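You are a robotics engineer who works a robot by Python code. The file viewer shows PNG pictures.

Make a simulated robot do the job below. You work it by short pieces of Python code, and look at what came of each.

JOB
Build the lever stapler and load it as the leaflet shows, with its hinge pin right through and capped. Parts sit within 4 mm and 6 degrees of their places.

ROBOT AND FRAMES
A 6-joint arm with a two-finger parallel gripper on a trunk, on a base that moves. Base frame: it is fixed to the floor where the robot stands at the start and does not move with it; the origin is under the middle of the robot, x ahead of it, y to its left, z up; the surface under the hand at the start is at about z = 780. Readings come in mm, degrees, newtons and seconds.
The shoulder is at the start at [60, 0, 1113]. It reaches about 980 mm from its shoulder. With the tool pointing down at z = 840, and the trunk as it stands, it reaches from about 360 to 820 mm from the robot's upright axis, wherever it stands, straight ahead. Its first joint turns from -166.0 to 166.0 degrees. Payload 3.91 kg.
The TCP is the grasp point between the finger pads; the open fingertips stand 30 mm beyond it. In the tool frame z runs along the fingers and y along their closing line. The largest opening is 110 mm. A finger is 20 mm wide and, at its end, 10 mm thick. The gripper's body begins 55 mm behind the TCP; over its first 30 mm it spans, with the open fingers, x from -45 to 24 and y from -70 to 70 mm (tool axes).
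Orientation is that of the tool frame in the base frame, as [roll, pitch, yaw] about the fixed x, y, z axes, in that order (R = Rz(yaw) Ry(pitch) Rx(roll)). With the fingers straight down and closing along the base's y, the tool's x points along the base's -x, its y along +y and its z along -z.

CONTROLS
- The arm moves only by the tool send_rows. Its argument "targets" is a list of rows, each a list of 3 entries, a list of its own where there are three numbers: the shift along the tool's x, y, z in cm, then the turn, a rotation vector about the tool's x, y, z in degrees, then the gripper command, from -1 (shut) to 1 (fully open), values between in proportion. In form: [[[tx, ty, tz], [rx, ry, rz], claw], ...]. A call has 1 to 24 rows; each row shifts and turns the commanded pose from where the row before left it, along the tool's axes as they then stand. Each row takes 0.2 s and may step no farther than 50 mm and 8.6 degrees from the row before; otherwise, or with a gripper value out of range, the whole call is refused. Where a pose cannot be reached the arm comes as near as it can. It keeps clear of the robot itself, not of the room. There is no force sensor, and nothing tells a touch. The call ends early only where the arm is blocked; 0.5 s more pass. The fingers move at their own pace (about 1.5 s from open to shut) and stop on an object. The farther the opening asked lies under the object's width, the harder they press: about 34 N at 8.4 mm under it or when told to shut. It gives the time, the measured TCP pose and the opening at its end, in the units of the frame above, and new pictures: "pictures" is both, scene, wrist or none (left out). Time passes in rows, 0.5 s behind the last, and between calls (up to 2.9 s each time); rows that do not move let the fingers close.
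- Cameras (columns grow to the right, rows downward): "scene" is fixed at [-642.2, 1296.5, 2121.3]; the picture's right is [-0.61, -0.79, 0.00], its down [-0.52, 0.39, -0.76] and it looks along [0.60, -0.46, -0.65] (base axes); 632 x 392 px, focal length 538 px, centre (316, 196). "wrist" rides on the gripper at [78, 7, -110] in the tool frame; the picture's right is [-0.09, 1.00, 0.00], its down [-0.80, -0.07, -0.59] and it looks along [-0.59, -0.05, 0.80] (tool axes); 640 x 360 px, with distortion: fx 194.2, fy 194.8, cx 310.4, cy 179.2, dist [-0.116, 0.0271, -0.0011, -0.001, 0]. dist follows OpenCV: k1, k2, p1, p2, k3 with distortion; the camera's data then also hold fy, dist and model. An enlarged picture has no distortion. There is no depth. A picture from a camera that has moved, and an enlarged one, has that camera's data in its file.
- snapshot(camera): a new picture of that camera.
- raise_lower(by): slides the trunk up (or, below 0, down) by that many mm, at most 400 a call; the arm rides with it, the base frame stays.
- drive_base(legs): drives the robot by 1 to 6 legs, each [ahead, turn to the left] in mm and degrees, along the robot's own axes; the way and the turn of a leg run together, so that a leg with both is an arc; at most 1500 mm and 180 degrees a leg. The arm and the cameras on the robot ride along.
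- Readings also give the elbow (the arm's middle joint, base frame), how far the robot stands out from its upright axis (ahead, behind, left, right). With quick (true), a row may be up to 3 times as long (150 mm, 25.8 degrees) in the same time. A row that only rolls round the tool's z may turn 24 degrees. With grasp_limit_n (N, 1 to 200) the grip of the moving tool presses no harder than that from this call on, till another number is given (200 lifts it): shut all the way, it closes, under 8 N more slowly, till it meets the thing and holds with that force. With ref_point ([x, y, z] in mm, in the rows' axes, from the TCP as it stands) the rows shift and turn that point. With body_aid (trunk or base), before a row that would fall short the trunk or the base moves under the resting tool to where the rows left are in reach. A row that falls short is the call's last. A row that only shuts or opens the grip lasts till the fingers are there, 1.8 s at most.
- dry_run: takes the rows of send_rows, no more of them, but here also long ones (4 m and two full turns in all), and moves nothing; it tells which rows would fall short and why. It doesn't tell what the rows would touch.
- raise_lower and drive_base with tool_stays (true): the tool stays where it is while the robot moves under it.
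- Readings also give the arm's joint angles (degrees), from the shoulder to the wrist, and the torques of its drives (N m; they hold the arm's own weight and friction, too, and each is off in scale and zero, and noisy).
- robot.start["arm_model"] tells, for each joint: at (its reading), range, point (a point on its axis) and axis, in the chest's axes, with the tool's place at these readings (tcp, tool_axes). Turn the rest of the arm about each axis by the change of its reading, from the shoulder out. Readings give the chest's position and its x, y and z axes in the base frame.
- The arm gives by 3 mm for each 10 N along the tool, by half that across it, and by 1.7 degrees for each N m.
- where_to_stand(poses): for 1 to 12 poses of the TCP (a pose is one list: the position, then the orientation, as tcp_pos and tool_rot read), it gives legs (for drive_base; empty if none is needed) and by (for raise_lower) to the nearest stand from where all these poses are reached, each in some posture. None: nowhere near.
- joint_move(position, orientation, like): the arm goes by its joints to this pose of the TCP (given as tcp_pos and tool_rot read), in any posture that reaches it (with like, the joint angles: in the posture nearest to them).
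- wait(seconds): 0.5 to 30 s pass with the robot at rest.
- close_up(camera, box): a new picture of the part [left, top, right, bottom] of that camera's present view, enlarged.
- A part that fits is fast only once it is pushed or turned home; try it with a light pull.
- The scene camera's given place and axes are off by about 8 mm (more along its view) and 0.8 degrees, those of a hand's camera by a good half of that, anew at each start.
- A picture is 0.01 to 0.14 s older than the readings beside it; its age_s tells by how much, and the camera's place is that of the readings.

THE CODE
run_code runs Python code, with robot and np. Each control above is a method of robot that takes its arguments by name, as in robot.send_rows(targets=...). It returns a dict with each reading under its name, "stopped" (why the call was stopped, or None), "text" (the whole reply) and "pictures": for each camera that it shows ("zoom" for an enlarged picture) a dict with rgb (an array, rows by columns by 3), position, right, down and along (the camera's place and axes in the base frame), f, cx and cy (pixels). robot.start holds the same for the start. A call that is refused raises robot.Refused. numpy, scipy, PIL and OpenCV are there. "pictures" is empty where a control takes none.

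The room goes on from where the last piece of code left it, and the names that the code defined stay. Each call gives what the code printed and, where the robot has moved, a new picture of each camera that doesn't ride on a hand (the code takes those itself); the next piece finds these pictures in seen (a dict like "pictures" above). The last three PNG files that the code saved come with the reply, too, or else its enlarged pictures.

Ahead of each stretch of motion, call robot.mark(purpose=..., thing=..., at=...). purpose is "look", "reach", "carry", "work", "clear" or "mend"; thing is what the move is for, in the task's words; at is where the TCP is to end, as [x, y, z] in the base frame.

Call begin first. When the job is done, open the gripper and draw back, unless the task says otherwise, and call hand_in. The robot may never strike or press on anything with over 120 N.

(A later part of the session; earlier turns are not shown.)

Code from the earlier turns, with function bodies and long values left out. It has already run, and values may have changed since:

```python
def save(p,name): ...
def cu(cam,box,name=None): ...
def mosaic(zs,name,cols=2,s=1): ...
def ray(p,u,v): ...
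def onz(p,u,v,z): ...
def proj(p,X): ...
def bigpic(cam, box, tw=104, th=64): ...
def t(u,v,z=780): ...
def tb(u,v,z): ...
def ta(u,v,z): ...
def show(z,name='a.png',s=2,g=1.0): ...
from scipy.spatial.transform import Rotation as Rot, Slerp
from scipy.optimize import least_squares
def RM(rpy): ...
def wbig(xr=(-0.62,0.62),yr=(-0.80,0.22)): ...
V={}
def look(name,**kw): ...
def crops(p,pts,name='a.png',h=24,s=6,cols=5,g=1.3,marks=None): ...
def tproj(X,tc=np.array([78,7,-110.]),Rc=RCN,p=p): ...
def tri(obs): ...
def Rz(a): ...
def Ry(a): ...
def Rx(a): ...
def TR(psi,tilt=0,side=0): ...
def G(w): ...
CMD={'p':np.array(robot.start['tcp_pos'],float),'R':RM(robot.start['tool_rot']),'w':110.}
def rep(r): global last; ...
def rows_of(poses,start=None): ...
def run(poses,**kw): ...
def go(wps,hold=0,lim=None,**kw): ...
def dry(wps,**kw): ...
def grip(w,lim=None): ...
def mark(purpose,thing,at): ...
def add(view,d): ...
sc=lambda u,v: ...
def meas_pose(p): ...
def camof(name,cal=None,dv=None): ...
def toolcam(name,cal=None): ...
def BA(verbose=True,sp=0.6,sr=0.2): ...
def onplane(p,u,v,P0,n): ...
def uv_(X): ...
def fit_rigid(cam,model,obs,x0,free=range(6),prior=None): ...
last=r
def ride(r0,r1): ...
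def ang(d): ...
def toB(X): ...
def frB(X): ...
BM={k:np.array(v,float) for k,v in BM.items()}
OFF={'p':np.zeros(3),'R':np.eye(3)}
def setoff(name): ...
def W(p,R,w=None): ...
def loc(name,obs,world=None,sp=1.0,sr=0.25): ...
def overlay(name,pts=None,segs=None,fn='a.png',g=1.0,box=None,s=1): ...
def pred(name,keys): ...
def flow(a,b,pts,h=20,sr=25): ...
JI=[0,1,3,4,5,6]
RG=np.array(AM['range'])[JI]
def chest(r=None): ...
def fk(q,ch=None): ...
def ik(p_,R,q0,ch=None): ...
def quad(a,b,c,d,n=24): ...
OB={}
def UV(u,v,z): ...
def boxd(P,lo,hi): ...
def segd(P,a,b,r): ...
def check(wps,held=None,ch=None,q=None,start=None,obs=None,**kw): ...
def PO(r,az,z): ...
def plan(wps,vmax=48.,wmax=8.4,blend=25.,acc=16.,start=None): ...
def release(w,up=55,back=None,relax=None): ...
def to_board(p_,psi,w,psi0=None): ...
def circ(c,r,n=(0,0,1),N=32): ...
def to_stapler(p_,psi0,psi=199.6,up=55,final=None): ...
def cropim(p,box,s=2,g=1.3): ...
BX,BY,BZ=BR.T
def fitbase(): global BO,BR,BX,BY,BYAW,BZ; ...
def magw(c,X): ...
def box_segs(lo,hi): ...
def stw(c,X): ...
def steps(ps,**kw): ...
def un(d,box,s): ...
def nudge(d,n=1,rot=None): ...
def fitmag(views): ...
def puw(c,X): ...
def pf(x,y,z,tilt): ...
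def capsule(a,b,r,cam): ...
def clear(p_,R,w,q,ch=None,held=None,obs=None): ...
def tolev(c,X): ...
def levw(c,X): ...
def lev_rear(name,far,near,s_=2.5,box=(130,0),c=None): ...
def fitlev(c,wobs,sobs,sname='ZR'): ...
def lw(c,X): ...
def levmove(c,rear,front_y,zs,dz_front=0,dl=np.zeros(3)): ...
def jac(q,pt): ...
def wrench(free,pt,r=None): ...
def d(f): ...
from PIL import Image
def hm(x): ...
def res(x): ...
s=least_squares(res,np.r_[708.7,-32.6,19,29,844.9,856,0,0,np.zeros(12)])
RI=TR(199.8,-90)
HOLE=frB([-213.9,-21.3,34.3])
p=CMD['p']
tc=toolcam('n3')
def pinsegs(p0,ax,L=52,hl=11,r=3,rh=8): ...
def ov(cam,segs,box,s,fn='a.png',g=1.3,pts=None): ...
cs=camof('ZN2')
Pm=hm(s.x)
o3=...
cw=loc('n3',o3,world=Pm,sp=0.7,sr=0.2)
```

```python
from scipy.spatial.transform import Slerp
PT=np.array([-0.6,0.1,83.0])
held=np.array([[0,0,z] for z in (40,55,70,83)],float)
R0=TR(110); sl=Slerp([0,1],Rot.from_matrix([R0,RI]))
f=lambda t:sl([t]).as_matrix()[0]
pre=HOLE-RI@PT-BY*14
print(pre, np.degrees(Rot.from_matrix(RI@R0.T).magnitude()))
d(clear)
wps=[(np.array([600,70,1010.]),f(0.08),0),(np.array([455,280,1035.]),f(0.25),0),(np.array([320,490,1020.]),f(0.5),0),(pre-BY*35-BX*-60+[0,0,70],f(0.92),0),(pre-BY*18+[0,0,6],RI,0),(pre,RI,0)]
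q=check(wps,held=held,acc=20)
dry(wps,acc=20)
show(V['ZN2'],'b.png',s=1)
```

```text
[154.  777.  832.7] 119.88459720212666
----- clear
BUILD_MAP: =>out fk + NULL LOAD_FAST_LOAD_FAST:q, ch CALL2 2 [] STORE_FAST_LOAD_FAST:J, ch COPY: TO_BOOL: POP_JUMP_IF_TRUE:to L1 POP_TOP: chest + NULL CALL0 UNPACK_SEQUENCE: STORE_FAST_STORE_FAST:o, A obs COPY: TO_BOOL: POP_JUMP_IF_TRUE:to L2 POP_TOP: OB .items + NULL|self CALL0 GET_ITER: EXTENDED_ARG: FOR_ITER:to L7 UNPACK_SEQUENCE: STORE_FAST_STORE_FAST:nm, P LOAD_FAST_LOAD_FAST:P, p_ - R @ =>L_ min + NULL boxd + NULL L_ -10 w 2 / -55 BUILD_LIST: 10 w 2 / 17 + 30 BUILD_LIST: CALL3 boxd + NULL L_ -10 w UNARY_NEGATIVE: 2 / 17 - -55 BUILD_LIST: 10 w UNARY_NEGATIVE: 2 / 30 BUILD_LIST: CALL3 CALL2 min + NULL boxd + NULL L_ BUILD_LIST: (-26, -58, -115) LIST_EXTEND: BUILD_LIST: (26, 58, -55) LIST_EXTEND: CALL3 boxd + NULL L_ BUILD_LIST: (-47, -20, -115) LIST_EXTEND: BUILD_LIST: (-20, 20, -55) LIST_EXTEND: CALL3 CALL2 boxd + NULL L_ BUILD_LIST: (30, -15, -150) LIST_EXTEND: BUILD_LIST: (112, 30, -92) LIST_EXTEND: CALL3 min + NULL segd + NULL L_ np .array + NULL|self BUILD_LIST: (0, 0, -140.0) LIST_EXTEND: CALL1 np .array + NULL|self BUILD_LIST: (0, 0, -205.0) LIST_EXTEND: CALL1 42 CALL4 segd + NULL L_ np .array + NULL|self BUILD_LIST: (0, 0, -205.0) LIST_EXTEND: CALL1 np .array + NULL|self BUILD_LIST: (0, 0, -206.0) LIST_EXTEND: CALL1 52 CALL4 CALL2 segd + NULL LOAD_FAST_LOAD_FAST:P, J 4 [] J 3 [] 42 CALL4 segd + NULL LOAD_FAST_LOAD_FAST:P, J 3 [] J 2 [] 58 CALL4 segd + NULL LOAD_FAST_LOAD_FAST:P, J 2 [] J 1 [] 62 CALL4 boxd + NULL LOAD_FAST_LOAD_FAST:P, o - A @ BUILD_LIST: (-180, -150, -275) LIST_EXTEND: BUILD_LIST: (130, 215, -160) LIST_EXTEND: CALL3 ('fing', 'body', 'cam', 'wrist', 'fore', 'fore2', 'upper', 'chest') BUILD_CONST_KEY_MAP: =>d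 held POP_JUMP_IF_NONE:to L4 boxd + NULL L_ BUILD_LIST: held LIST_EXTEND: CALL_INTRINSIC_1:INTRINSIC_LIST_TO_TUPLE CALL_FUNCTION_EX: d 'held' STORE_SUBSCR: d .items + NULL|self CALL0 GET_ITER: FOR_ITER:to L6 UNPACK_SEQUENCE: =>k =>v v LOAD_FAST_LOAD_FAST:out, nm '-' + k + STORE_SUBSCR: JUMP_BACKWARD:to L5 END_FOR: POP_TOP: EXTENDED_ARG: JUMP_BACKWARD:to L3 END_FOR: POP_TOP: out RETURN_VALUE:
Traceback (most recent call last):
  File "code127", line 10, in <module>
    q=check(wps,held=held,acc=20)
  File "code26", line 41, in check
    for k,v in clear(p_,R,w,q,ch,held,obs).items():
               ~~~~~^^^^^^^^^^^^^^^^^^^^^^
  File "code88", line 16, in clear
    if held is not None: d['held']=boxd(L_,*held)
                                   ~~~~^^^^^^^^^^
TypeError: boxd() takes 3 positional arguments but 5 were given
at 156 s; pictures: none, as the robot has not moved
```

```python
held=([-4,-4,30],[4,4,84])
def boxpts(lo,hi,st=5):
    g=[np.linspace(lo[i],hi[i],max(2,int((hi[i]-lo[i])/st)+1)) for i in range(3)]
    X=np.array(np.meshgrid(*g)).reshape(3,-1).T
    m=np.any(np.isclose(X,lo)|np.isclose(X,hi),axis=1); return X[m]
st=np.vstack([boxpts([-233.3,-21.3,0],[-194,21.3,50.5],3),boxpts([-194,-13,25],[8,13,55]),boxpts([-110,-11,55],[8,11,106]),boxpts([-160,-11,55],[-110,11,78]),boxpts([-243,-38,-17],[32,38,0])])
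OB['stap']=np.array([frB(x) for x in st])
uu,vv=np.meshgrid(np.arange(383,700,8.),np.arange(300,1000,8.))
OB['table']=np.array([UV(a,b,780.5) for a,b in zip(uu.ravel(),vv.ravel())])
wps=[(np.array([600,70,1010.]),f(0.08),0),(np.array([455,280,1035.]),f(0.25),0),(np.array([320,490,1020.]),f(0.5),0),(pre-BY*30+BX*60+[0,0,70],f(0.92),0),(pre-BY*16+[0,0,6],RI,0),(pre,RI,0)]
q=check(wps,held=held,acc=20)
dry(wps,acc=20)
show(V['ZN2'],'b.png',s=1)
```

```text
row 8 unreach 1.3967559994496744e-12 [  69.7   13.6  148.5 -111.8    9.2  -10.4]
row 9 unreach 8.336015403425687e-12 [  59.3   12.1  153.5 -122.6   16.2    7.5]
row 10 unreach 2.665218566785593e-10 [  46.5   13.   157.1 -123.4   24.9   17.4]
row 11 unreach 2.7738471288265928e-11 [  32.2   15.4  158.7 -117.7   32.9   22.7]
row 12 unreach 5.6077768189996875e-12 [  17.9   19.   158.  -109.3   39.5   25.4]
row 13 unreach 9.42079380413338e-12 [   5.3   23.   155.3 -100.3   44.7   25.5]
row 14 unreach 2.063350260598733e-11 [ -5.3  28.6 151.3 -93.5  50.1  25.5]
row 15 unreach 3.904385129735833e-12 [-14.3  36.4 146.4 -89.3  56.   26.2]
24 rows; min clear [('stap-held', 13, 23), ('holder-held', 19, 0), ('table-fing', 42, 23), ('cart-held', 44, 12)] 
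  qend [-33.3  82.5  91.9 -91.3  89.9  -5.6] maxdq [14.3  7.8 11.2 52.7  8.7 56.5] q5min 5.0
24 would fall short: row 9, 10, 11, 12, 13, 14, 15, 16, 17, 18, 19, 20 (row 9: joint 3 at its end (1 is at the shoulder); short by 13.0 mm and 1.0 degrees; another posture of the arm reaches the last pose; with body_aid the robot looks for a place from which the rows are in reach)
at 156 s; pictures: scene, b.png
```

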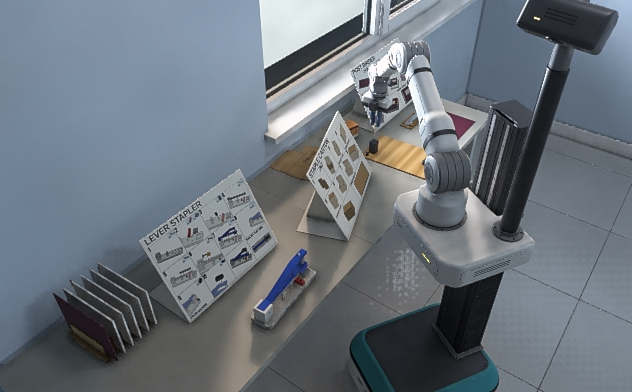

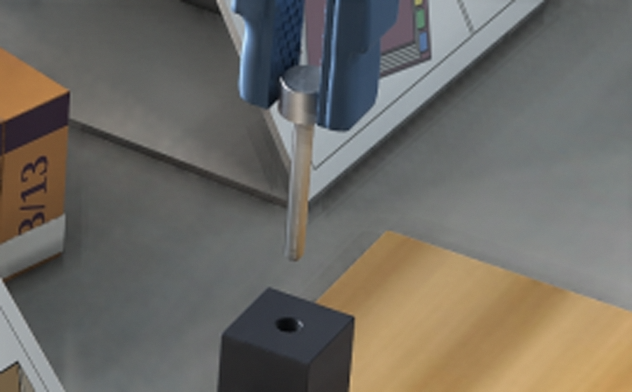

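```python
from scipy.interpolate import CubicSpline, PchipInterpolator
def qnow(): return np.array(last['joint angles'])[JI]
print(fk(qnow())[:2], CMD['p'])
def jplan(qs,w,endpose=None,ts=None,vmax=48.5,wmax=8.45,acc=22,N=600,startpose=None,wend=None,jmax=14):
    qs=np.array(qs,float)
    if ts is None:
        dl=[np.sqrt(np.linalg.norm((qs[i+1]-qs[i])*[1,1,1,.5,.5,.3])) for i in range(len(qs)-1)]; ts=np.r_[0,np.cumsum(dl)]
    cs=CubicSpline(ts,qs,bc_type='natural'); T=np.linspace(ts[0],ts[-1],N); Q=cs(T)
    PR=[fk(q)[:2] for q in Q]; Pp=np.array([a[0] for a in PR]); Rr=Rot.from_matrix([a[1] for a in PR])
    sp=startpose or (CMD['p'],CMD['R']); ep=endpose or (Pp[-1],Rr[-1].as_matrix())
    u=np.linspace(0,1,N)[:,None]
    e0=Rot.from_matrix(sp[1])*Rr[0].inv(); e1=Rot.from_matrix(ep[1])*Rr[-1].inv()
    Pp=Pp+(1-u)*(sp[0]-Pp[0])+u*(ep[0]-Pp[-1]); Rr=Rot.from_rotvec((1-u)*e0.as_rotvec()+u*e1.as_rotvec())*Rr
    ds=np.maximum(np.maximum(np.linalg.norm(np.diff(Pp,axis=0),axis=1)/vmax,np.degrees((Rr[1:]*Rr[:-1].inv()).magnitude())/wmax),np.abs(np.diff(Q,axis=0)).max(1)/jmax)
    S=np.r_[0,np.cumsum(ds)]; a=acc/48
    n=1
    while True:
        v=np.minimum(1,np.minimum(a*np.arange(1,n+1),a*np.arange(n,0,-1)))
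        if v.sum()>=S[-1]: break
        n+=1
    s_=np.cumsum(v)*S[-1]/v.sum(); idx=np.interp(s_,S,np.arange(N))
    slp=Slerp(np.arange(N),Rr); out=[]
    for k,i in enumerate(idx):
        i=min(i,N-1); ww=w if wend is None else w+(wend-w)*min(1,(k+1)/(0.7*n))
        out.append((np.array([np.interp(i,np.arange(N),Pp[:,j]) for j in range(3)]),slp([i]).as_matrix()[0],ww))
    return out
def checkp(poses,held=None,q=None,ch=None,top=6):
    q=qnow() if q is None else q; best={}; Q=[q]
    for i,(p_,R,w) in enumerate(poses):
        q,e=ik(p_,R,q,ch); Q.append(q)
        if e>1 or (q<RG[:,0]+1).any() or (q>RG[:,1]-1).any(): print('row',i,'unreach',e,q)
        for k,v in clear(p_,R,max(w,14),q,ch,held).items():
            if k not in best or v<best[k][0]: best[k]=(v,i)
    Q=np.array(Q)
    print(len(poses),'rows',[(k,round(v[0]),v[1]) for k,v in sorted(best.items(),key=lambda a:a[1][0])[:top]],'\n qend',q,'maxdq',np.abs(np.diff(Q,axis=0)).max(0),'q5min',np.abs(Q[:,4]).min().round(),'q3max',Q[:,2].max().round())
    return Q
q0=qnow()
qe,_=ik(pre,RI,np.array([-33,82,92,-91,90,-5.]))
qa,_=ik(np.array([590,80,1005.]),TR(125),q0)
qb,_=ik(np.array([425,320,1030.]),TR(155),qa)
qc=np.array([15,30,128,-35,38,-50.])
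qd,_=ik(pre-BY*22+BX*15+[0,0,40],TR(199.8,-84),qe)
for q_ in [qa,qb,qc,qd,qe]: print(q_,fk(q_)[0])
ps=jplan([q0,qa,qb,qc,qd,qe],0,endpose=(pre,RI))
Q=checkp(ps,held)
for p_,q_ in zip(ps,Q[1:]): print(p_[0].round(),q_.round())
show(V['ZN2'],'b.png',s=1)
```

```text
(array([711.5, -35.3, 950.4]), array([[ 0.3, -0.9, -0. ],
       [-0.9, -0.3,  0. ],
       [-0. ,  0. , -1. ]])) [711.  -33.6 952.6]
[  95.6   35.2  108.8   -0.    36.  -145.3] [ 590.   80. 1005.]
[  63.9   14.6  142.    -0.    23.4 -143.6] [ 425.  320. 1030.]
[ 15.  30. 128. -35.  38. -50.] [359.1 543.2 992.3]
[-35.8  73.4 102.2 -88.2  84.1  -4.4] [138.4 755.5 872.7]
[-33.3  82.5  91.9 -91.3  89.9  -5.6] [154.  777.  832.7]
30 rows [('stap-held', 0, 20), ('stap-fing', 11, 22), ('holder-held', 22, 0), ('table-fing', 42, 29), ('cart-held', 43, 13), ('table-held', 48, 29)] 
 qend [-33.3  82.5  91.9 -91.3  89.9  -5.6] maxdq [ 8.7  7.  10.2  7.4  5.1 13.7] q5min 23.0 q3max 143.0
[693. -25. 962.] [ 101.   54.   78.   -0.   48. -137.]
[659.  -4. 979.] [ 101.   48.   88.   -1.   44. -139.]
[626.  28. 993.] [  99.   42.   98.   -1.   40. -141.]
[ 599.   66. 1003.] [  97.   37.  106.   -0.   37. -144.]
[ 575.  106. 1012.] [  93.   32.  113.    0.   34. -147.]
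[ 550.  147. 1018.] [  90.   28.  120.    1.   32. -149.]
[ 524.  187. 1023.] [  85.   25.  126.    1.   30. -151.]
[ 497.  225. 1027.] [  80.   21.  131.    2.   28. -152.]
[ 468.  263. 1029.] [  75.   18.  136.    2.   26. -151.]
[ 438.  301. 1031.] [  68.   15.  140.    1.   24. -147.]
[ 414.  342. 1031.] [  59.   14.  143.   -2.   23. -137.]
[ 402.  377. 1030.] [  51.   14.  143.   -6.   24. -123.]
[ 396.  407. 1028.] [  45.   16.  141.  -10.   25. -110.]
[ 391.  437. 1024.] [ 38.  18. 139. -14.  27. -96.]
[ 385.  468. 1018.] [ 32.  20. 136. -20.  29. -82.]
[ 377.  499. 1010.] [ 25.  24. 133. -25.  32. -68.]
[364. 532. 998.] [ 18.  28. 129. -32.  36. -55.]
[348. 564. 984.] [ 10.  33. 126. -40.  42. -43.]
[332. 589. 972.] [  3.  38. 123. -46.  46. -34.]
[317. 611. 961.] [ -2.  42. 121. -51.  51. -28.]
[300. 632. 952.] [ -8.  46. 118. -57.  55. -23.]
[283. 652. 943.] [-12.  49. 116. -62.  59. -19.]
[264. 672. 934.] [-17.  53. 114. -66.  63. -15.]
[242. 690. 924.] [-21.  57. 112. -71.  67. -12.]
[219. 708. 915.] [-25.  60. 110. -75.  71. -10.]
[194. 725. 904.] [-29.  64. 108. -79.  75.  -8.]
[167. 740. 892.] [-33.  68. 106. -83.  79.  -6.]
[141. 754. 875.] [-36.  73. 103. -88.  84.  -5.]
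[137. 771. 846.] [-35.  80.  96. -91.  89.  -5.]
[154. 777. 833.] [-33.  82.  92. -91.  90.  -6.]
at 156 s; pictures: b.png
```

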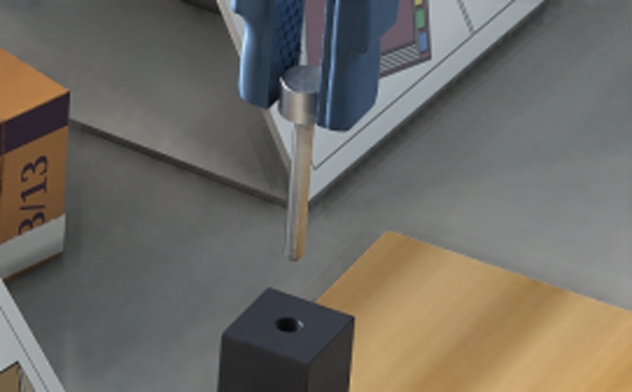

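```python
import time
def optpath(q0,qe,qm,held,w,names,need=45,M=36,iters=12,sub=4,endfree=0.12,needs=None):
    obs={k:OB[k][::sub] for k in names}; n=len(qm); ts=np.linspace(0,1,n+2); T=np.linspace(0,1,M)
    ch=chest()
    def res(x):
        qs=np.vstack([q0,x.reshape(n,6),qe]); Q=CubicSpline(ts,qs,bc_type='natural')(T)
        PR=[fk(q,ch)[:2] for q in Q]; Pp=np.array([a[0] for a in PR]); Rr=Rot.from_matrix([a[1] for a in PR])
        a=np.linalg.norm(np.diff(Pp,axis=0),axis=1)/48.5; b=np.degrees((Rr[1:]*Rr[:-1].inv()).magnitude())/8.45; c=np.abs(np.diff(Q,axis=0)).max(1)/16
        ds=(a**6+b**6+c**6)**(1/6)
        pen=[]
        for t,q,(p_,R) in zip(T,Q,PR):
            cl=clear(p_,R,w,q,ch,held,obs); nd=need*min(1,0.3+min(t,1-t)/endfree*0.7)
            pen.append(sum(max(0,nd-v) for v in cl.values())*0.15)
        lim=np.maximum(0,Q[:,2]-142).tolist()+np.maximum(0,16-Q[:,4]).tolist()+np.maximum(0,np.abs(Q[:,5])-165).tolist()+np.maximum(0,np.abs(Q[:,4])-110).tolist()
        return np.r_[ds*2,pen,np.array(lim)*0.5,np.diff(Q,2,axis=0).ravel()*0.05]
    t0=time.time(); s_=least_squares(res,np.array(qm,float).ravel(),max_nfev=iters,diff_step=None,x_scale=10.)
    print('opt',round(time.time()-t0,1),s_.cost)
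    return np.vstack([q0,s_.x.reshape(n,6),qe]),ts
pre0=pre-BY*16
qe,_=ik(pre0,RI,qe)
qs,ts=optpath(q0,qe,[qa,qb,[15,25,135,-35,38,-50],[-25,50,125,-75,65,-15]],held,15,['cart','stap'],iters=10)
ps=jplan(qs,0,endpose=(pre0,RI),ts=ts,jmax=16,acc=24)
Q=checkp(ps,held)
for p_,q_ in zip(ps,Q[1:]): print(p_[0].round(),q_.round())
show(V['ZN2'],'b.png',s=1)
```

```text
opt 21.3 34.61336027422022
25 rows [('holder-held', 19, 0), ('stap-held', 29, 23), ('cart-held', 38, 2), ('table-fing', 42, 24), ('cart-fing', 45, 2), ('table-held', 48, 24)] 
 qend [-35.2  82.5  91.9 -89.3  90.1  -5.6] maxdq [11.3  7.5  9.1  8.8  6.2 14.9] q5min 22.0 q3max 141.0
[698. -15. 958.] [ 100.   55.   77.    0.   49. -137.]
[670.  21. 967.] [  98.   50.   86.    0.   46. -140.]
[641.  56. 977.] [  96.   45.   95.    0.   43. -142.]
[611.  90. 987.] [  94.   40.  103.    1.   40. -144.]
[580. 123. 998.] [  92.   35.  112.    2.   36. -146.]
[ 551.  158. 1009.] [  89.   30.  120.    2.   32. -147.]
[ 524.  194. 1019.] [  84.   25.  127.    2.   27. -147.]
[ 499.  232. 1026.] [  79.   20.  133.    1.   24. -144.]
[ 476.  273. 1032.] [  72.   17.  137.   -3.   22. -138.]
[ 455.  314. 1036.] [  64.   15.  139.   -8.   22. -129.]
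[ 434.  356. 1038.] [  55.   14.  141.  -15.   23. -118.]
[ 412.  397. 1040.] [  44.   14.  141.  -23.   26. -105.]
[ 389.  437. 1041.] [ 33.  15. 140. -32.  29. -90.]
[ 365.  477. 1040.] [ 22.  17. 139. -41.  33. -75.]
[ 339.  515. 1036.] [ 11.  20. 138. -48.  38. -61.]
[ 308.  548. 1027.] [  0.  24. 136. -54.  42. -47.]
[ 275.  576. 1012.] [ -9.  30. 134. -59.  47. -35.]
[243. 600. 994.] [-17.  36. 132. -63.  53. -25.]
[217. 621. 973.] [-24.  43. 128. -66.  58. -17.]
[195. 644. 951.] [-28.  50. 124. -70.  63. -12.]
[177. 671. 927.] [-32.  57. 118. -73.  69.  -8.]
[164. 702. 902.] [-34.  64. 112. -77.  75.  -6.]
[153. 733. 875.] [-35.  71. 104. -82.  81.  -5.]
[143. 760. 847.] [-35.  79.  96. -87.  87.  -5.]
[139. 772. 833.] [-35.  82.  92. -89.  90.  -6.]
at 156 s; pictures: b.png
```

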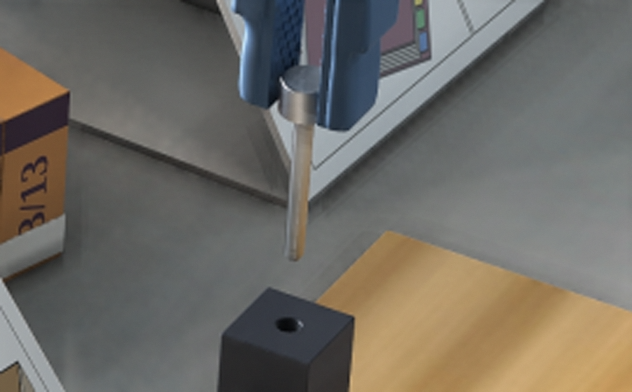

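```python
ps=jplan(qs,0,endpose=(pre0,RI),ts=ts,jmax=16,acc=27,vmax=49.7,wmax=8.55)
Q=checkp(ps,held)
rr=robot.dry_run(targets=rows_of(ps)); print(rr['text'])
if len(ps)<=24 and 'fall short' not in rr['text'].replace('none would fall short','') or len(ps)<=24 and 'no row' in rr['text'].lower():
    r=run(ps)
    look('n4',xr=(-0.45,0.45),yr=(-0.62,0.1))
    V['ZN4']=cu('scene',[247,300,289,330])
    show(V['n4'],'a.png',s=1.4,g=1.2); show(V['ZN4'],'b.png',s=2,g=1.2)
else: show(V['ZN2'],'b.png',s=1)
```

```text
24 rows [('holder-held', 22, 0), ('stap-held', 29, 22), ('cart-held', 39, 2), ('table-fing', 42, 23), ('cart-fing', 47, 2), ('table-held', 48, 23)] 
 qend [-35.2  82.5  91.9 -89.3  90.1  -5.6] maxdq [11.8  7.7  9.4  9.1  6.4 15.4] q5min 22.0 q3max 141.0
every row is in reach
t 161.4 tcp [136.3, 771.7, 834.5] d [-2.7  0.1  1.8] rot [-75.4, -89.8, -84.7] drot [0.2 0.  0.1] w 14.4 stop None
   q [-35.4, 82.3, 0.0, 92.2, -89.2, 90.1, -5.2] tq [0.65, -21.89, -1.2, -1.55, -0.2, 1.12, -0.27] chest [97.0, 199.2, 1182.0]
at 161 s; pictures: scene, a.png, b.png
```

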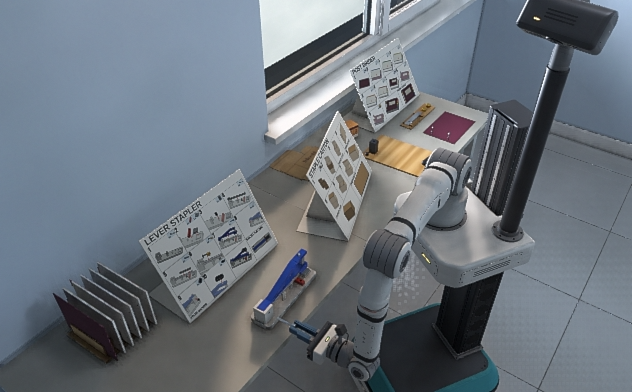

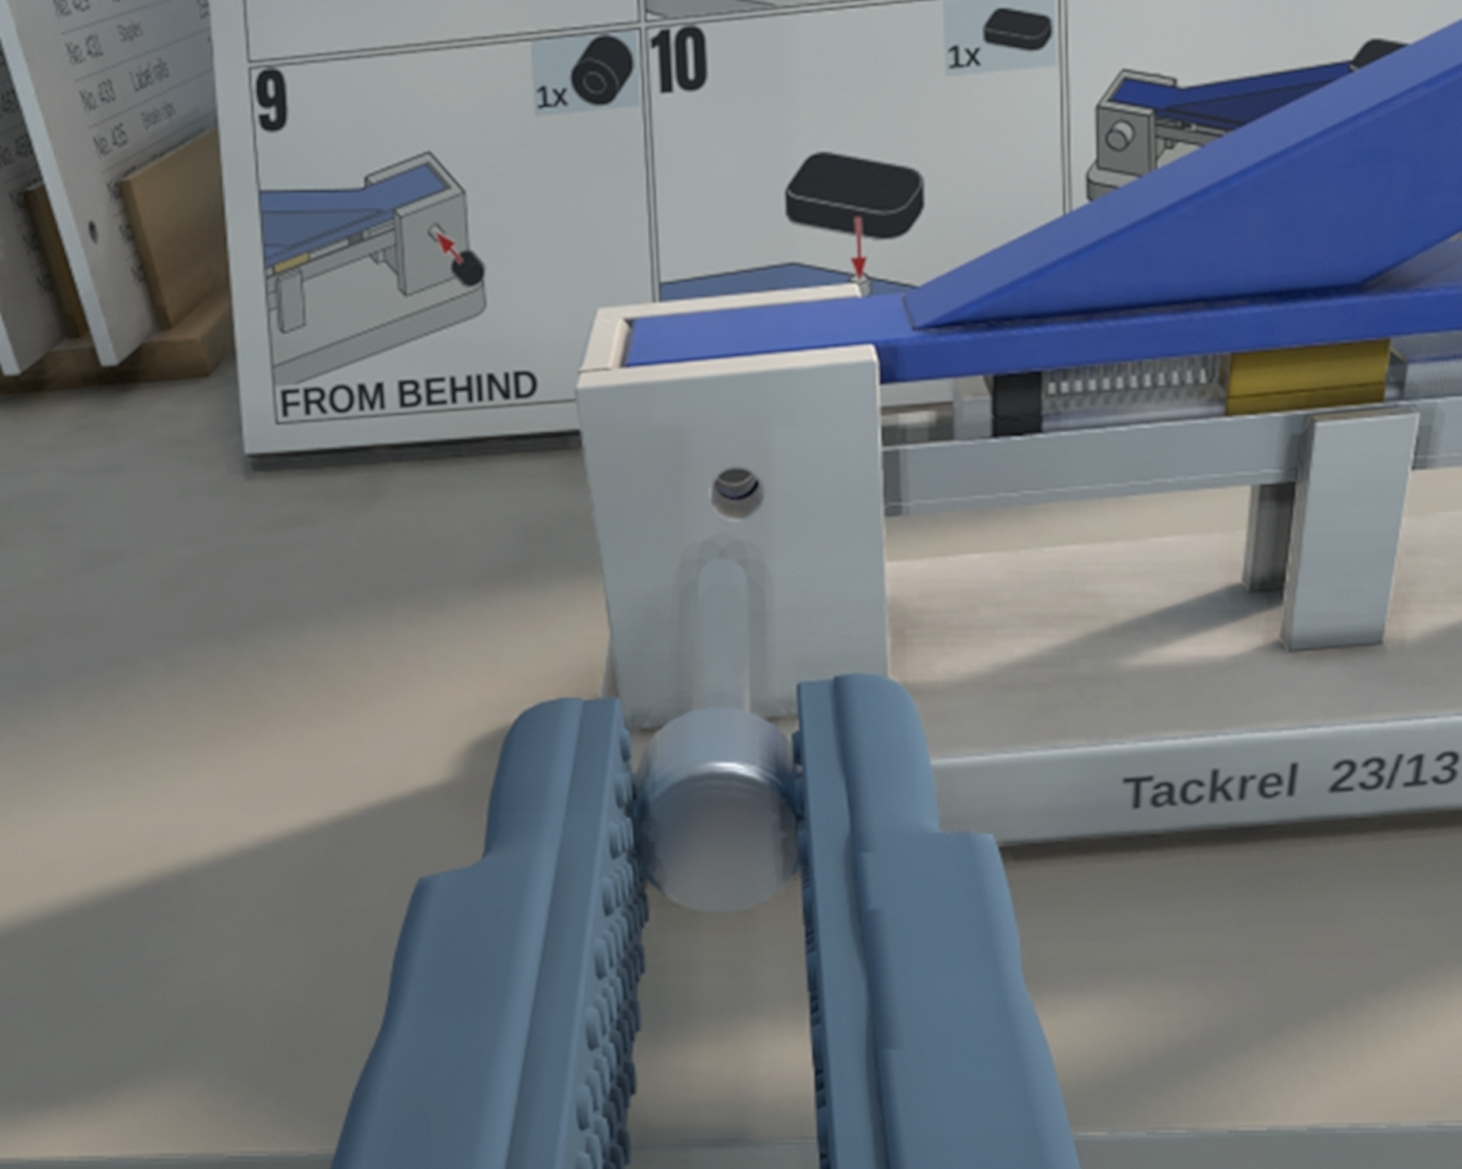

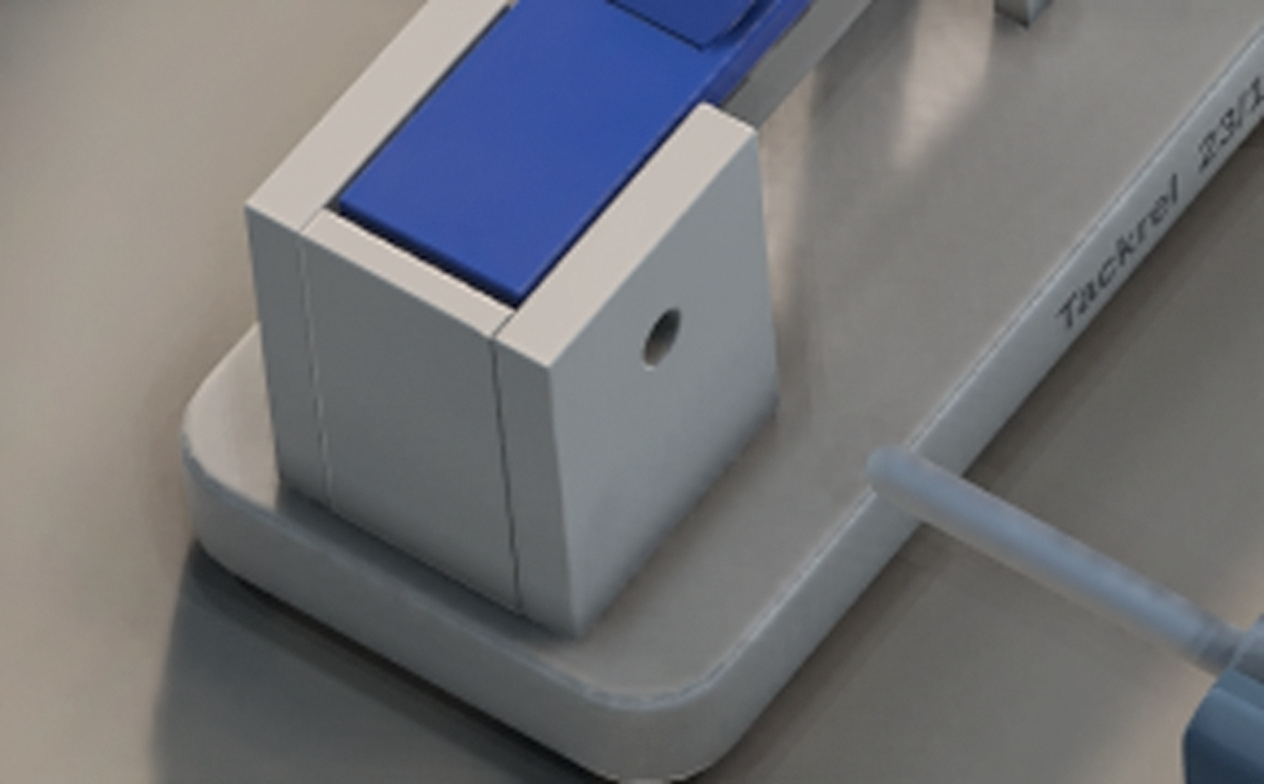

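```python
c=camof('n4')
keys=['hNB','hNF','hFB','hFF','hNBb','hNFb','hNo','gNF','gNH','gNFb']
print(pred('n4',keys))
def Bc(x,y,z,r): return np.array([frB(p_) for p_ in circ([x,y,z],r,[0,1,0])])
segs=[Bc(-213.9,-21.3,34.3,3.65)]
ov(c,None,[490,315,565,390],14,'a.png',g=1.5)
ov(c,segs,[390,180,690,560],3,'b.png',g=1.0,pts=[frB(BM[k]) for k in keys])
# averaged noise-free zoom of the hole
zs=[cu('wrist',[262,78,358,132]) for i in range(6)]
print(zs[0]['f'])
```

```text
{'hNB': [410.2, 280.2], 'hNF': [623.4, 258.7], 'hFB': [425.6, 222.9], 'hFF': [609.0, 204.5], 'hNBb': [446.3, 524.2], 'hNFb': [631.6, 508.5], 'hNo': [524.0, 355.3], 'gNF': [1007.0, 296.6], 'gNH': [935.7, 303.3], 'gNFb': [981.8, 463.0]}
1215.0
at 161 s; pictures: a.png, b.png
```

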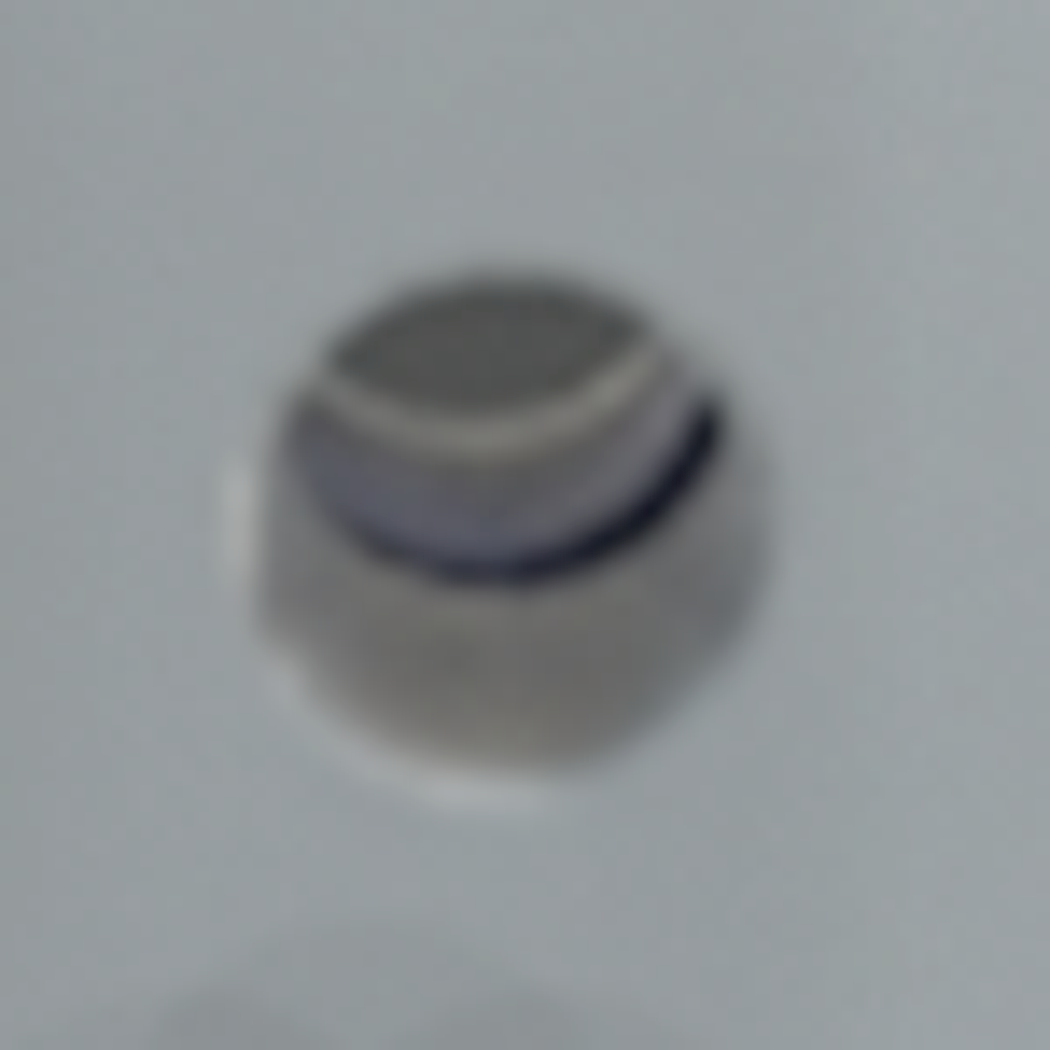

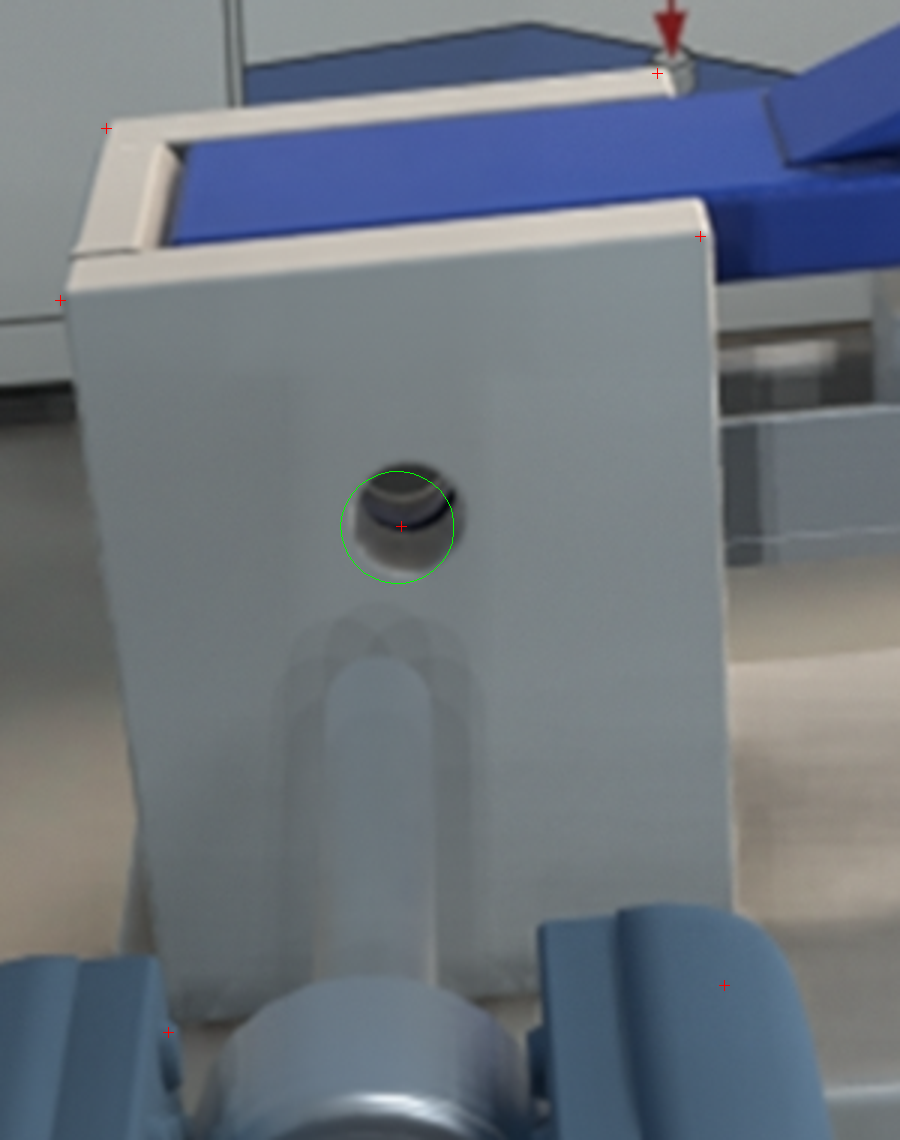

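```python
o=un({'hNB':(66,293),'hNF':(712,230),'hFB':(110,122),'hFF':(668,67),'hNo':(409,519)},(390,180),3)
o.update(un({'gNH':(1313,418),'gNF':(1418,408),'gNFb':(1383,644)},(0,0),1.4))
c=loc('n4',o)
def pinB(c,z=83,xy=None): 
    xy=PT[:2] if xy is None else xy
    return toB(c['T']+c['R']@np.array([xy[0],xy[1],z]))
print('tip',pinB(c),'head',pinB(c,32))
print('hole by ray',toB(onplane(c,*o['hNo'],frB([0,-21.3,0]),BY)))
tc=toolcam('n4')
for (u,v,z) in [(379,705,82),(377,960,47)]:
    uu,vv=u/3+390,v/3+180
    print('pin axis in tool',onplane(tc,uu,vv,np.array([PT[0],0,0]),np.array([1.,0,0])))
# scene
cs=camof('ZN4')
os_={'hNB':(549,367),'hNF':(755,130),'hFB':(247,207),'hNo':(661,337),'hNBb':(576,638),'hNFi':(707,102)}
e=np.array([np.array(v)/2-proj(cs,frB(BM[k]))[0] for k,v in os_.items()]); print(e*2)
cs2=dict(cs); cs2['cx']+=e.mean(0)[0]; cs2['cy']+=e.mean(0)[1]
ax=c['R'][:,2]; p0=c['T']+c['R']@np.array([PT[0],PT[1],32])
sg=pinsegs(p0,ax,L=50.3,r=3.05,rh=7.7)+[Bc(-213.6,-21.3,34.4,3.65)]
ov(cs2,sg,[280,120,632,360],3.6,'b.png',g=1.2)
ov(c,sg,[450,310,600,660],3.4,'a.png',g=0.8)
```

```text
dv [ 0.6  0.7 -0.7  0.2  0.1  0. ] res [ 0.2  0.3 -0.9 -1.2  0.9  0.2 -0.9 -0.7  0.4  0.2  2.7  0.4 -0.5  0.6 -0.6 -0.3]
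off [-1.9  0.7  0.9] [0.4 0.1 0.1]
tip [-215.3  -52.9   35.3] head [-215.3 -103.9   35.2]
hole by ray [-213.7  -21.3   34.4]
pin axis in tool [-0.6  0.2 81.5]
pin axis in tool [-0.6  0.2 49.1]
[[-0.3 -1.9]
 [-0.2  1.1]
 [ 0.2  1.2]
 [-0.1 -0.4]
 [-1.  -5.3]
 [ 5.5 -1. ]]
at 161 s; pictures: b.png, a.png
```

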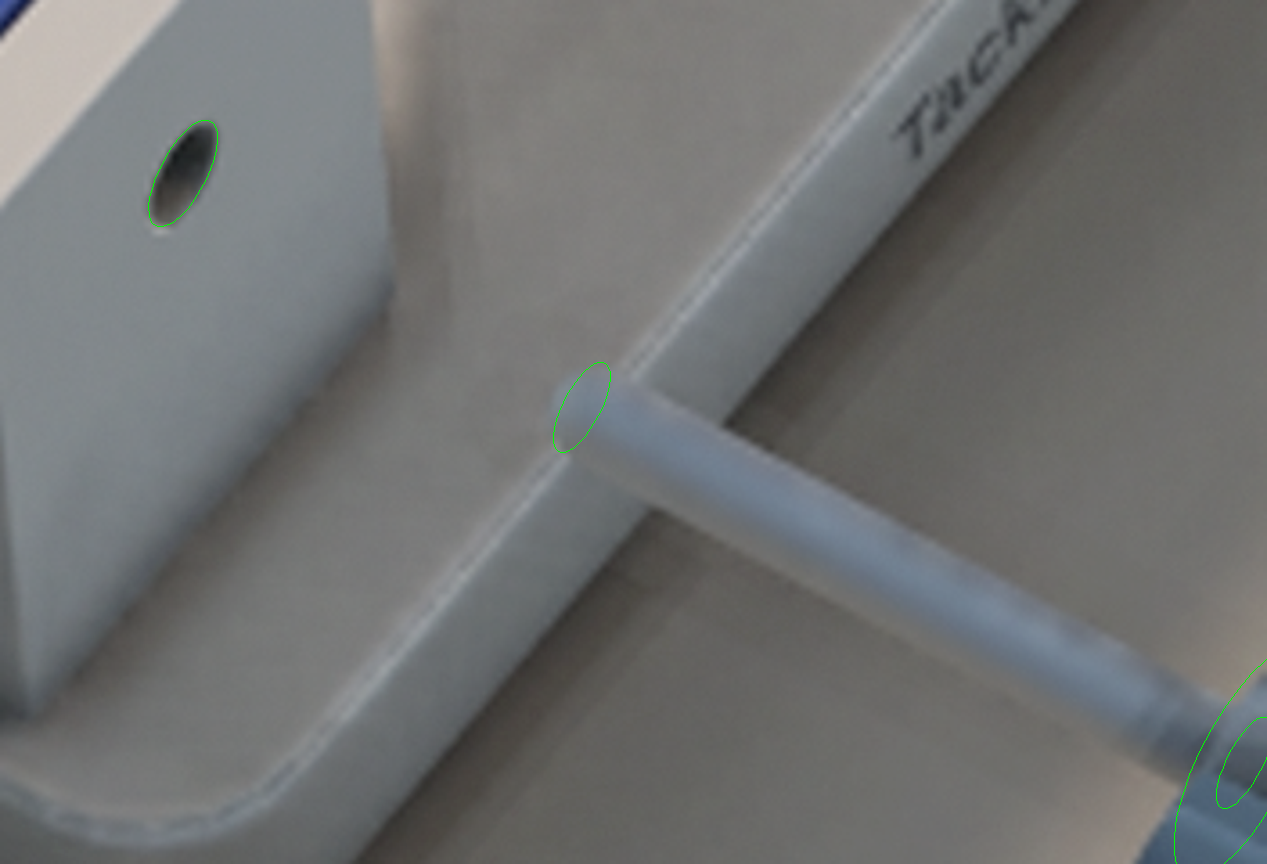

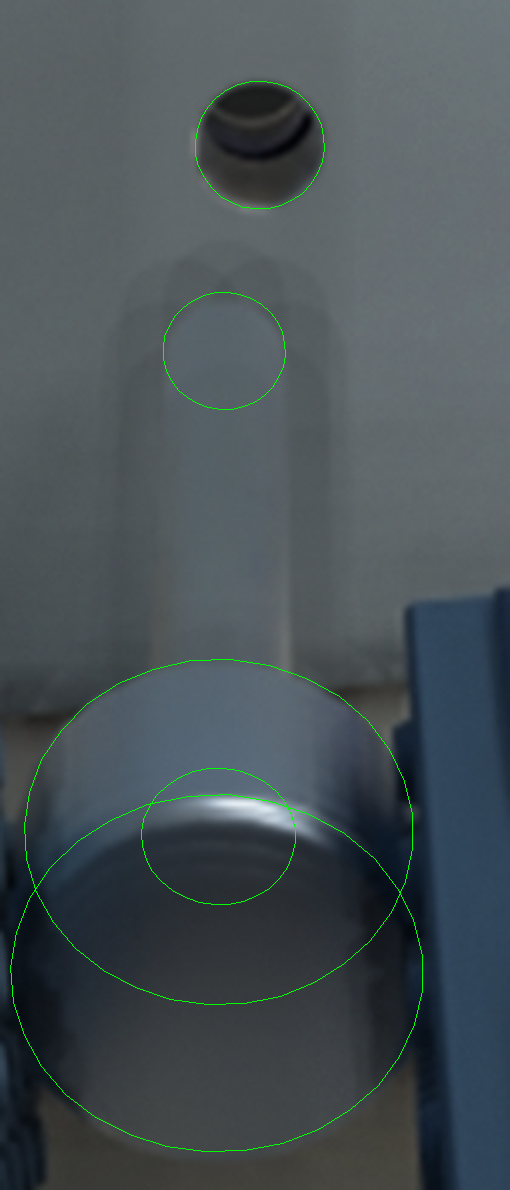

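```python
BZ=np.array([0,0,1.]) if 'BZ' not in globals() else BZ
PT=np.array([-0.7,0.2,83.5])
free4=np.array(last['joint torques']) if 'joint torques' in last else None
print(last.keys())
dB=lambda x,y,z: BX*x+BY*y+BZ*z
p=CMD['p']; D=dB(1.5,28.0,-0.9)
r=run([(p+D*k,CMD['R'],0) for k in (0.3,0.7,0.93,1.0)])
def pincheck(nm,s=4):
    look(nm,xr=(-0.3,0.5),yr=(-0.6,-0.1)); V['Z'+nm]=cu('scene',[254,300,296,330])
    c=camof(nm); print('tip(meas)',pinB(c))
    print(pred(nm,['hNB','hNF','hFB','hFF','hNo']))
    return c
c=pincheck('n5')
ov(c,None,[180,90,560,520],3,'a.png',g=1.0,pts=[frB(BM[k]) for k in keys])
show(V['Zn5'],'b.png',s=2,g=1.1)
```

```text
dict_keys(['stopped', 'text', 't', 'tcp_pos', 'tool_rot', 'gripper_width', 'joint angles', 'joint torques', 'elbow', "joints allow a turn about the tool's z of", 'trunk travel left (down, up)', 'robot x, y, heading', 'stands out', 'chest position', 'chest axes', 'pictures'])
t 162.5 tcp [164.7, 780.2, 831.3] d [-1.1  0.5 -0.5] rot [-96.0, -89.7, -64.2] drot [ 0.3  0.1 -0. ] w 14.4 stop None
   q [-31.7, 82.7, 0.0, 91.9, -92.7, 89.7, -5.2] tq [0.81, -21.29, -1.21, -2.18, -0.23, 1.16, -0.2] chest [97.1, 199.4, 1182.0]
tip(meas) [-212.8  -23.2   32.1]
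{'hNB': [206.6, 288.2], 'hNF': [449.9, 264.4], 'hFB': [228.1, 219.2], 'hFF': [433.5, 199.1], 'hNo': [336.9, 372.4]}
at 163 s; pictures: scene, a.png, b.png
```

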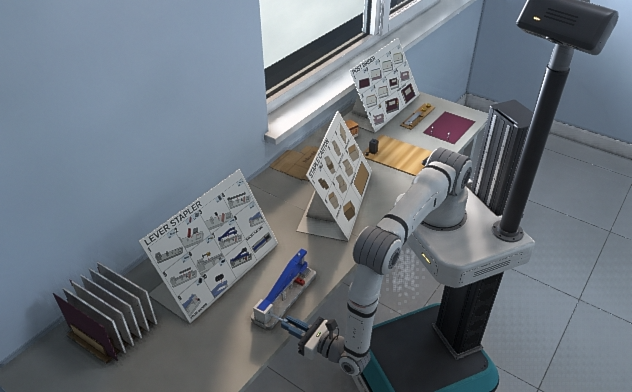

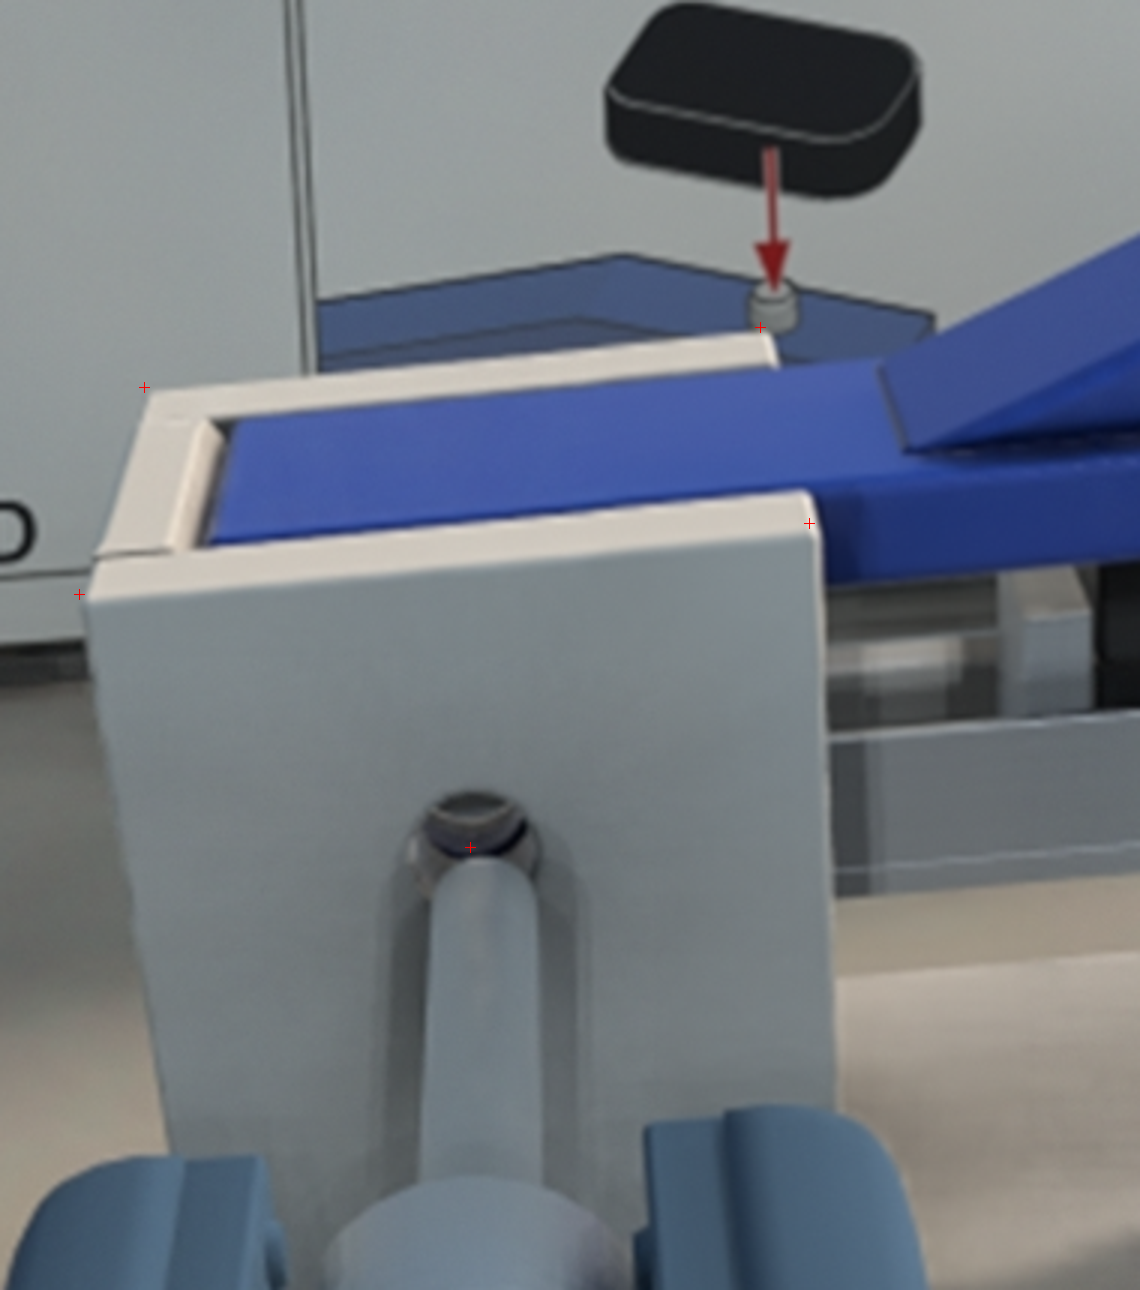

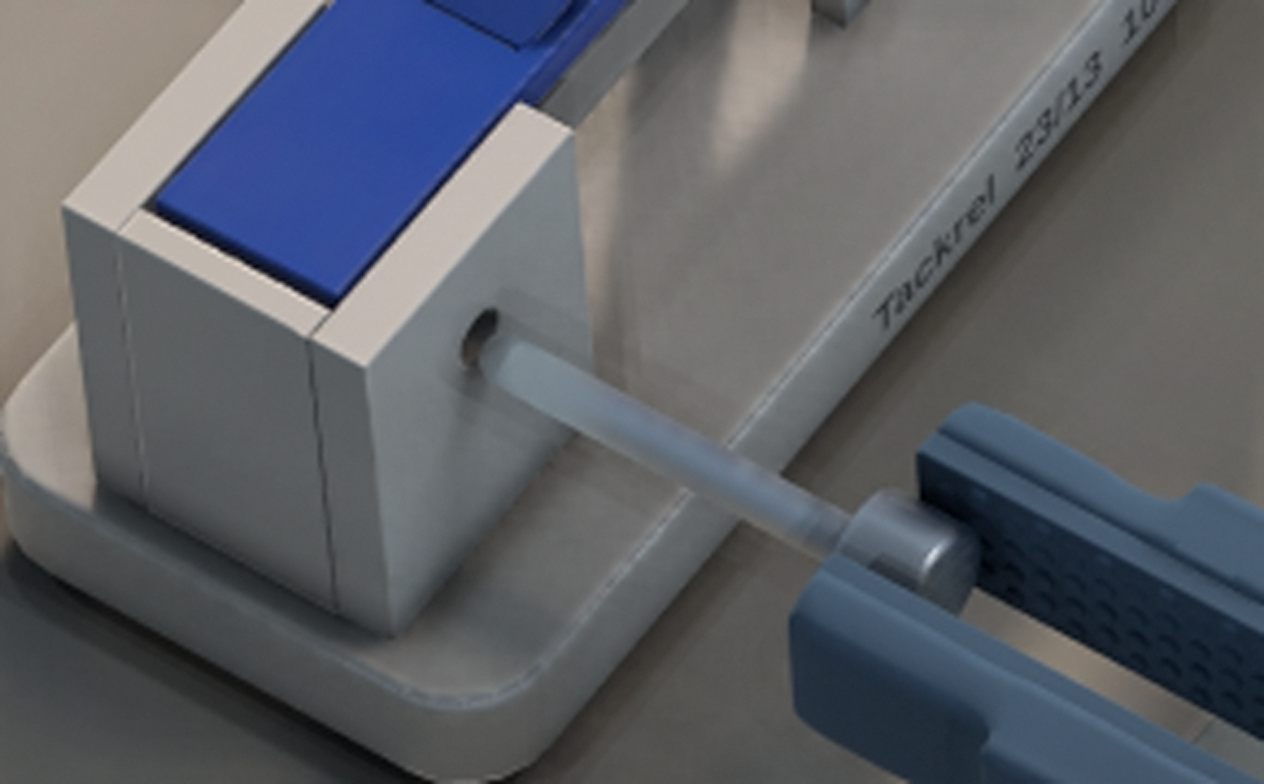

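```python
o=un({'hNB':(86,603),'hNF':(820,531),'hFB':(150,393),'hFF':(770,333),'hNo':(474,853)},(180,90),3)
c=loc('n5',o); o5=o
print('tip',pinB(c),'head',pinB(c,32))
def scam(nm):
    cs=camof(nm); cs2=dict(cs); cs2['cx']+=0.1; cs2['cy']+=-0.2; return cs2
def pinov(nm,box=[260,300,420,520]):
    c=camof(nm); ax=c['R'][:,2]; p0=c['T']+c['R']@np.array([PT[0],PT[1],32])
    n_=np.cross(ax,scam('Z'+nm)['position']-p0); n_/=np.linalg.norm(n_)
    sg=pinsegs(p0,ax,L=50.3,r=3.15,rh=7.7)+[Bc(-213.6,-21.3,34.4,3.65)]
    sg2=sg+[np.array([p0+k*3.15*n_,p0+k*3.15*n_+ax*50]) for k in (1,-1)]
    ov(scam('Z'+nm),sg2,[180,120,520,340],3.6,'b.png',g=1.0)
    ov(c,sg,box,5,'a.png',g=0.9)
pinov('n5')
free5=np.array(last['joint torques'])
```

```text
dv [ 0.5  0.4  0.2 -0.   0.   0.1] res [ 0.  -0.5 -0.7 -0.1  0.3 -0.  -0.6  0.   1.2  0.5]
off [ 0.4  1.  -1. ] [0.1 0.  0. ]
tip [-213.1  -22.6   32.3] head [-213.1  -73.6   32.3]
at 163 s; pictures: b.png, a.png
```

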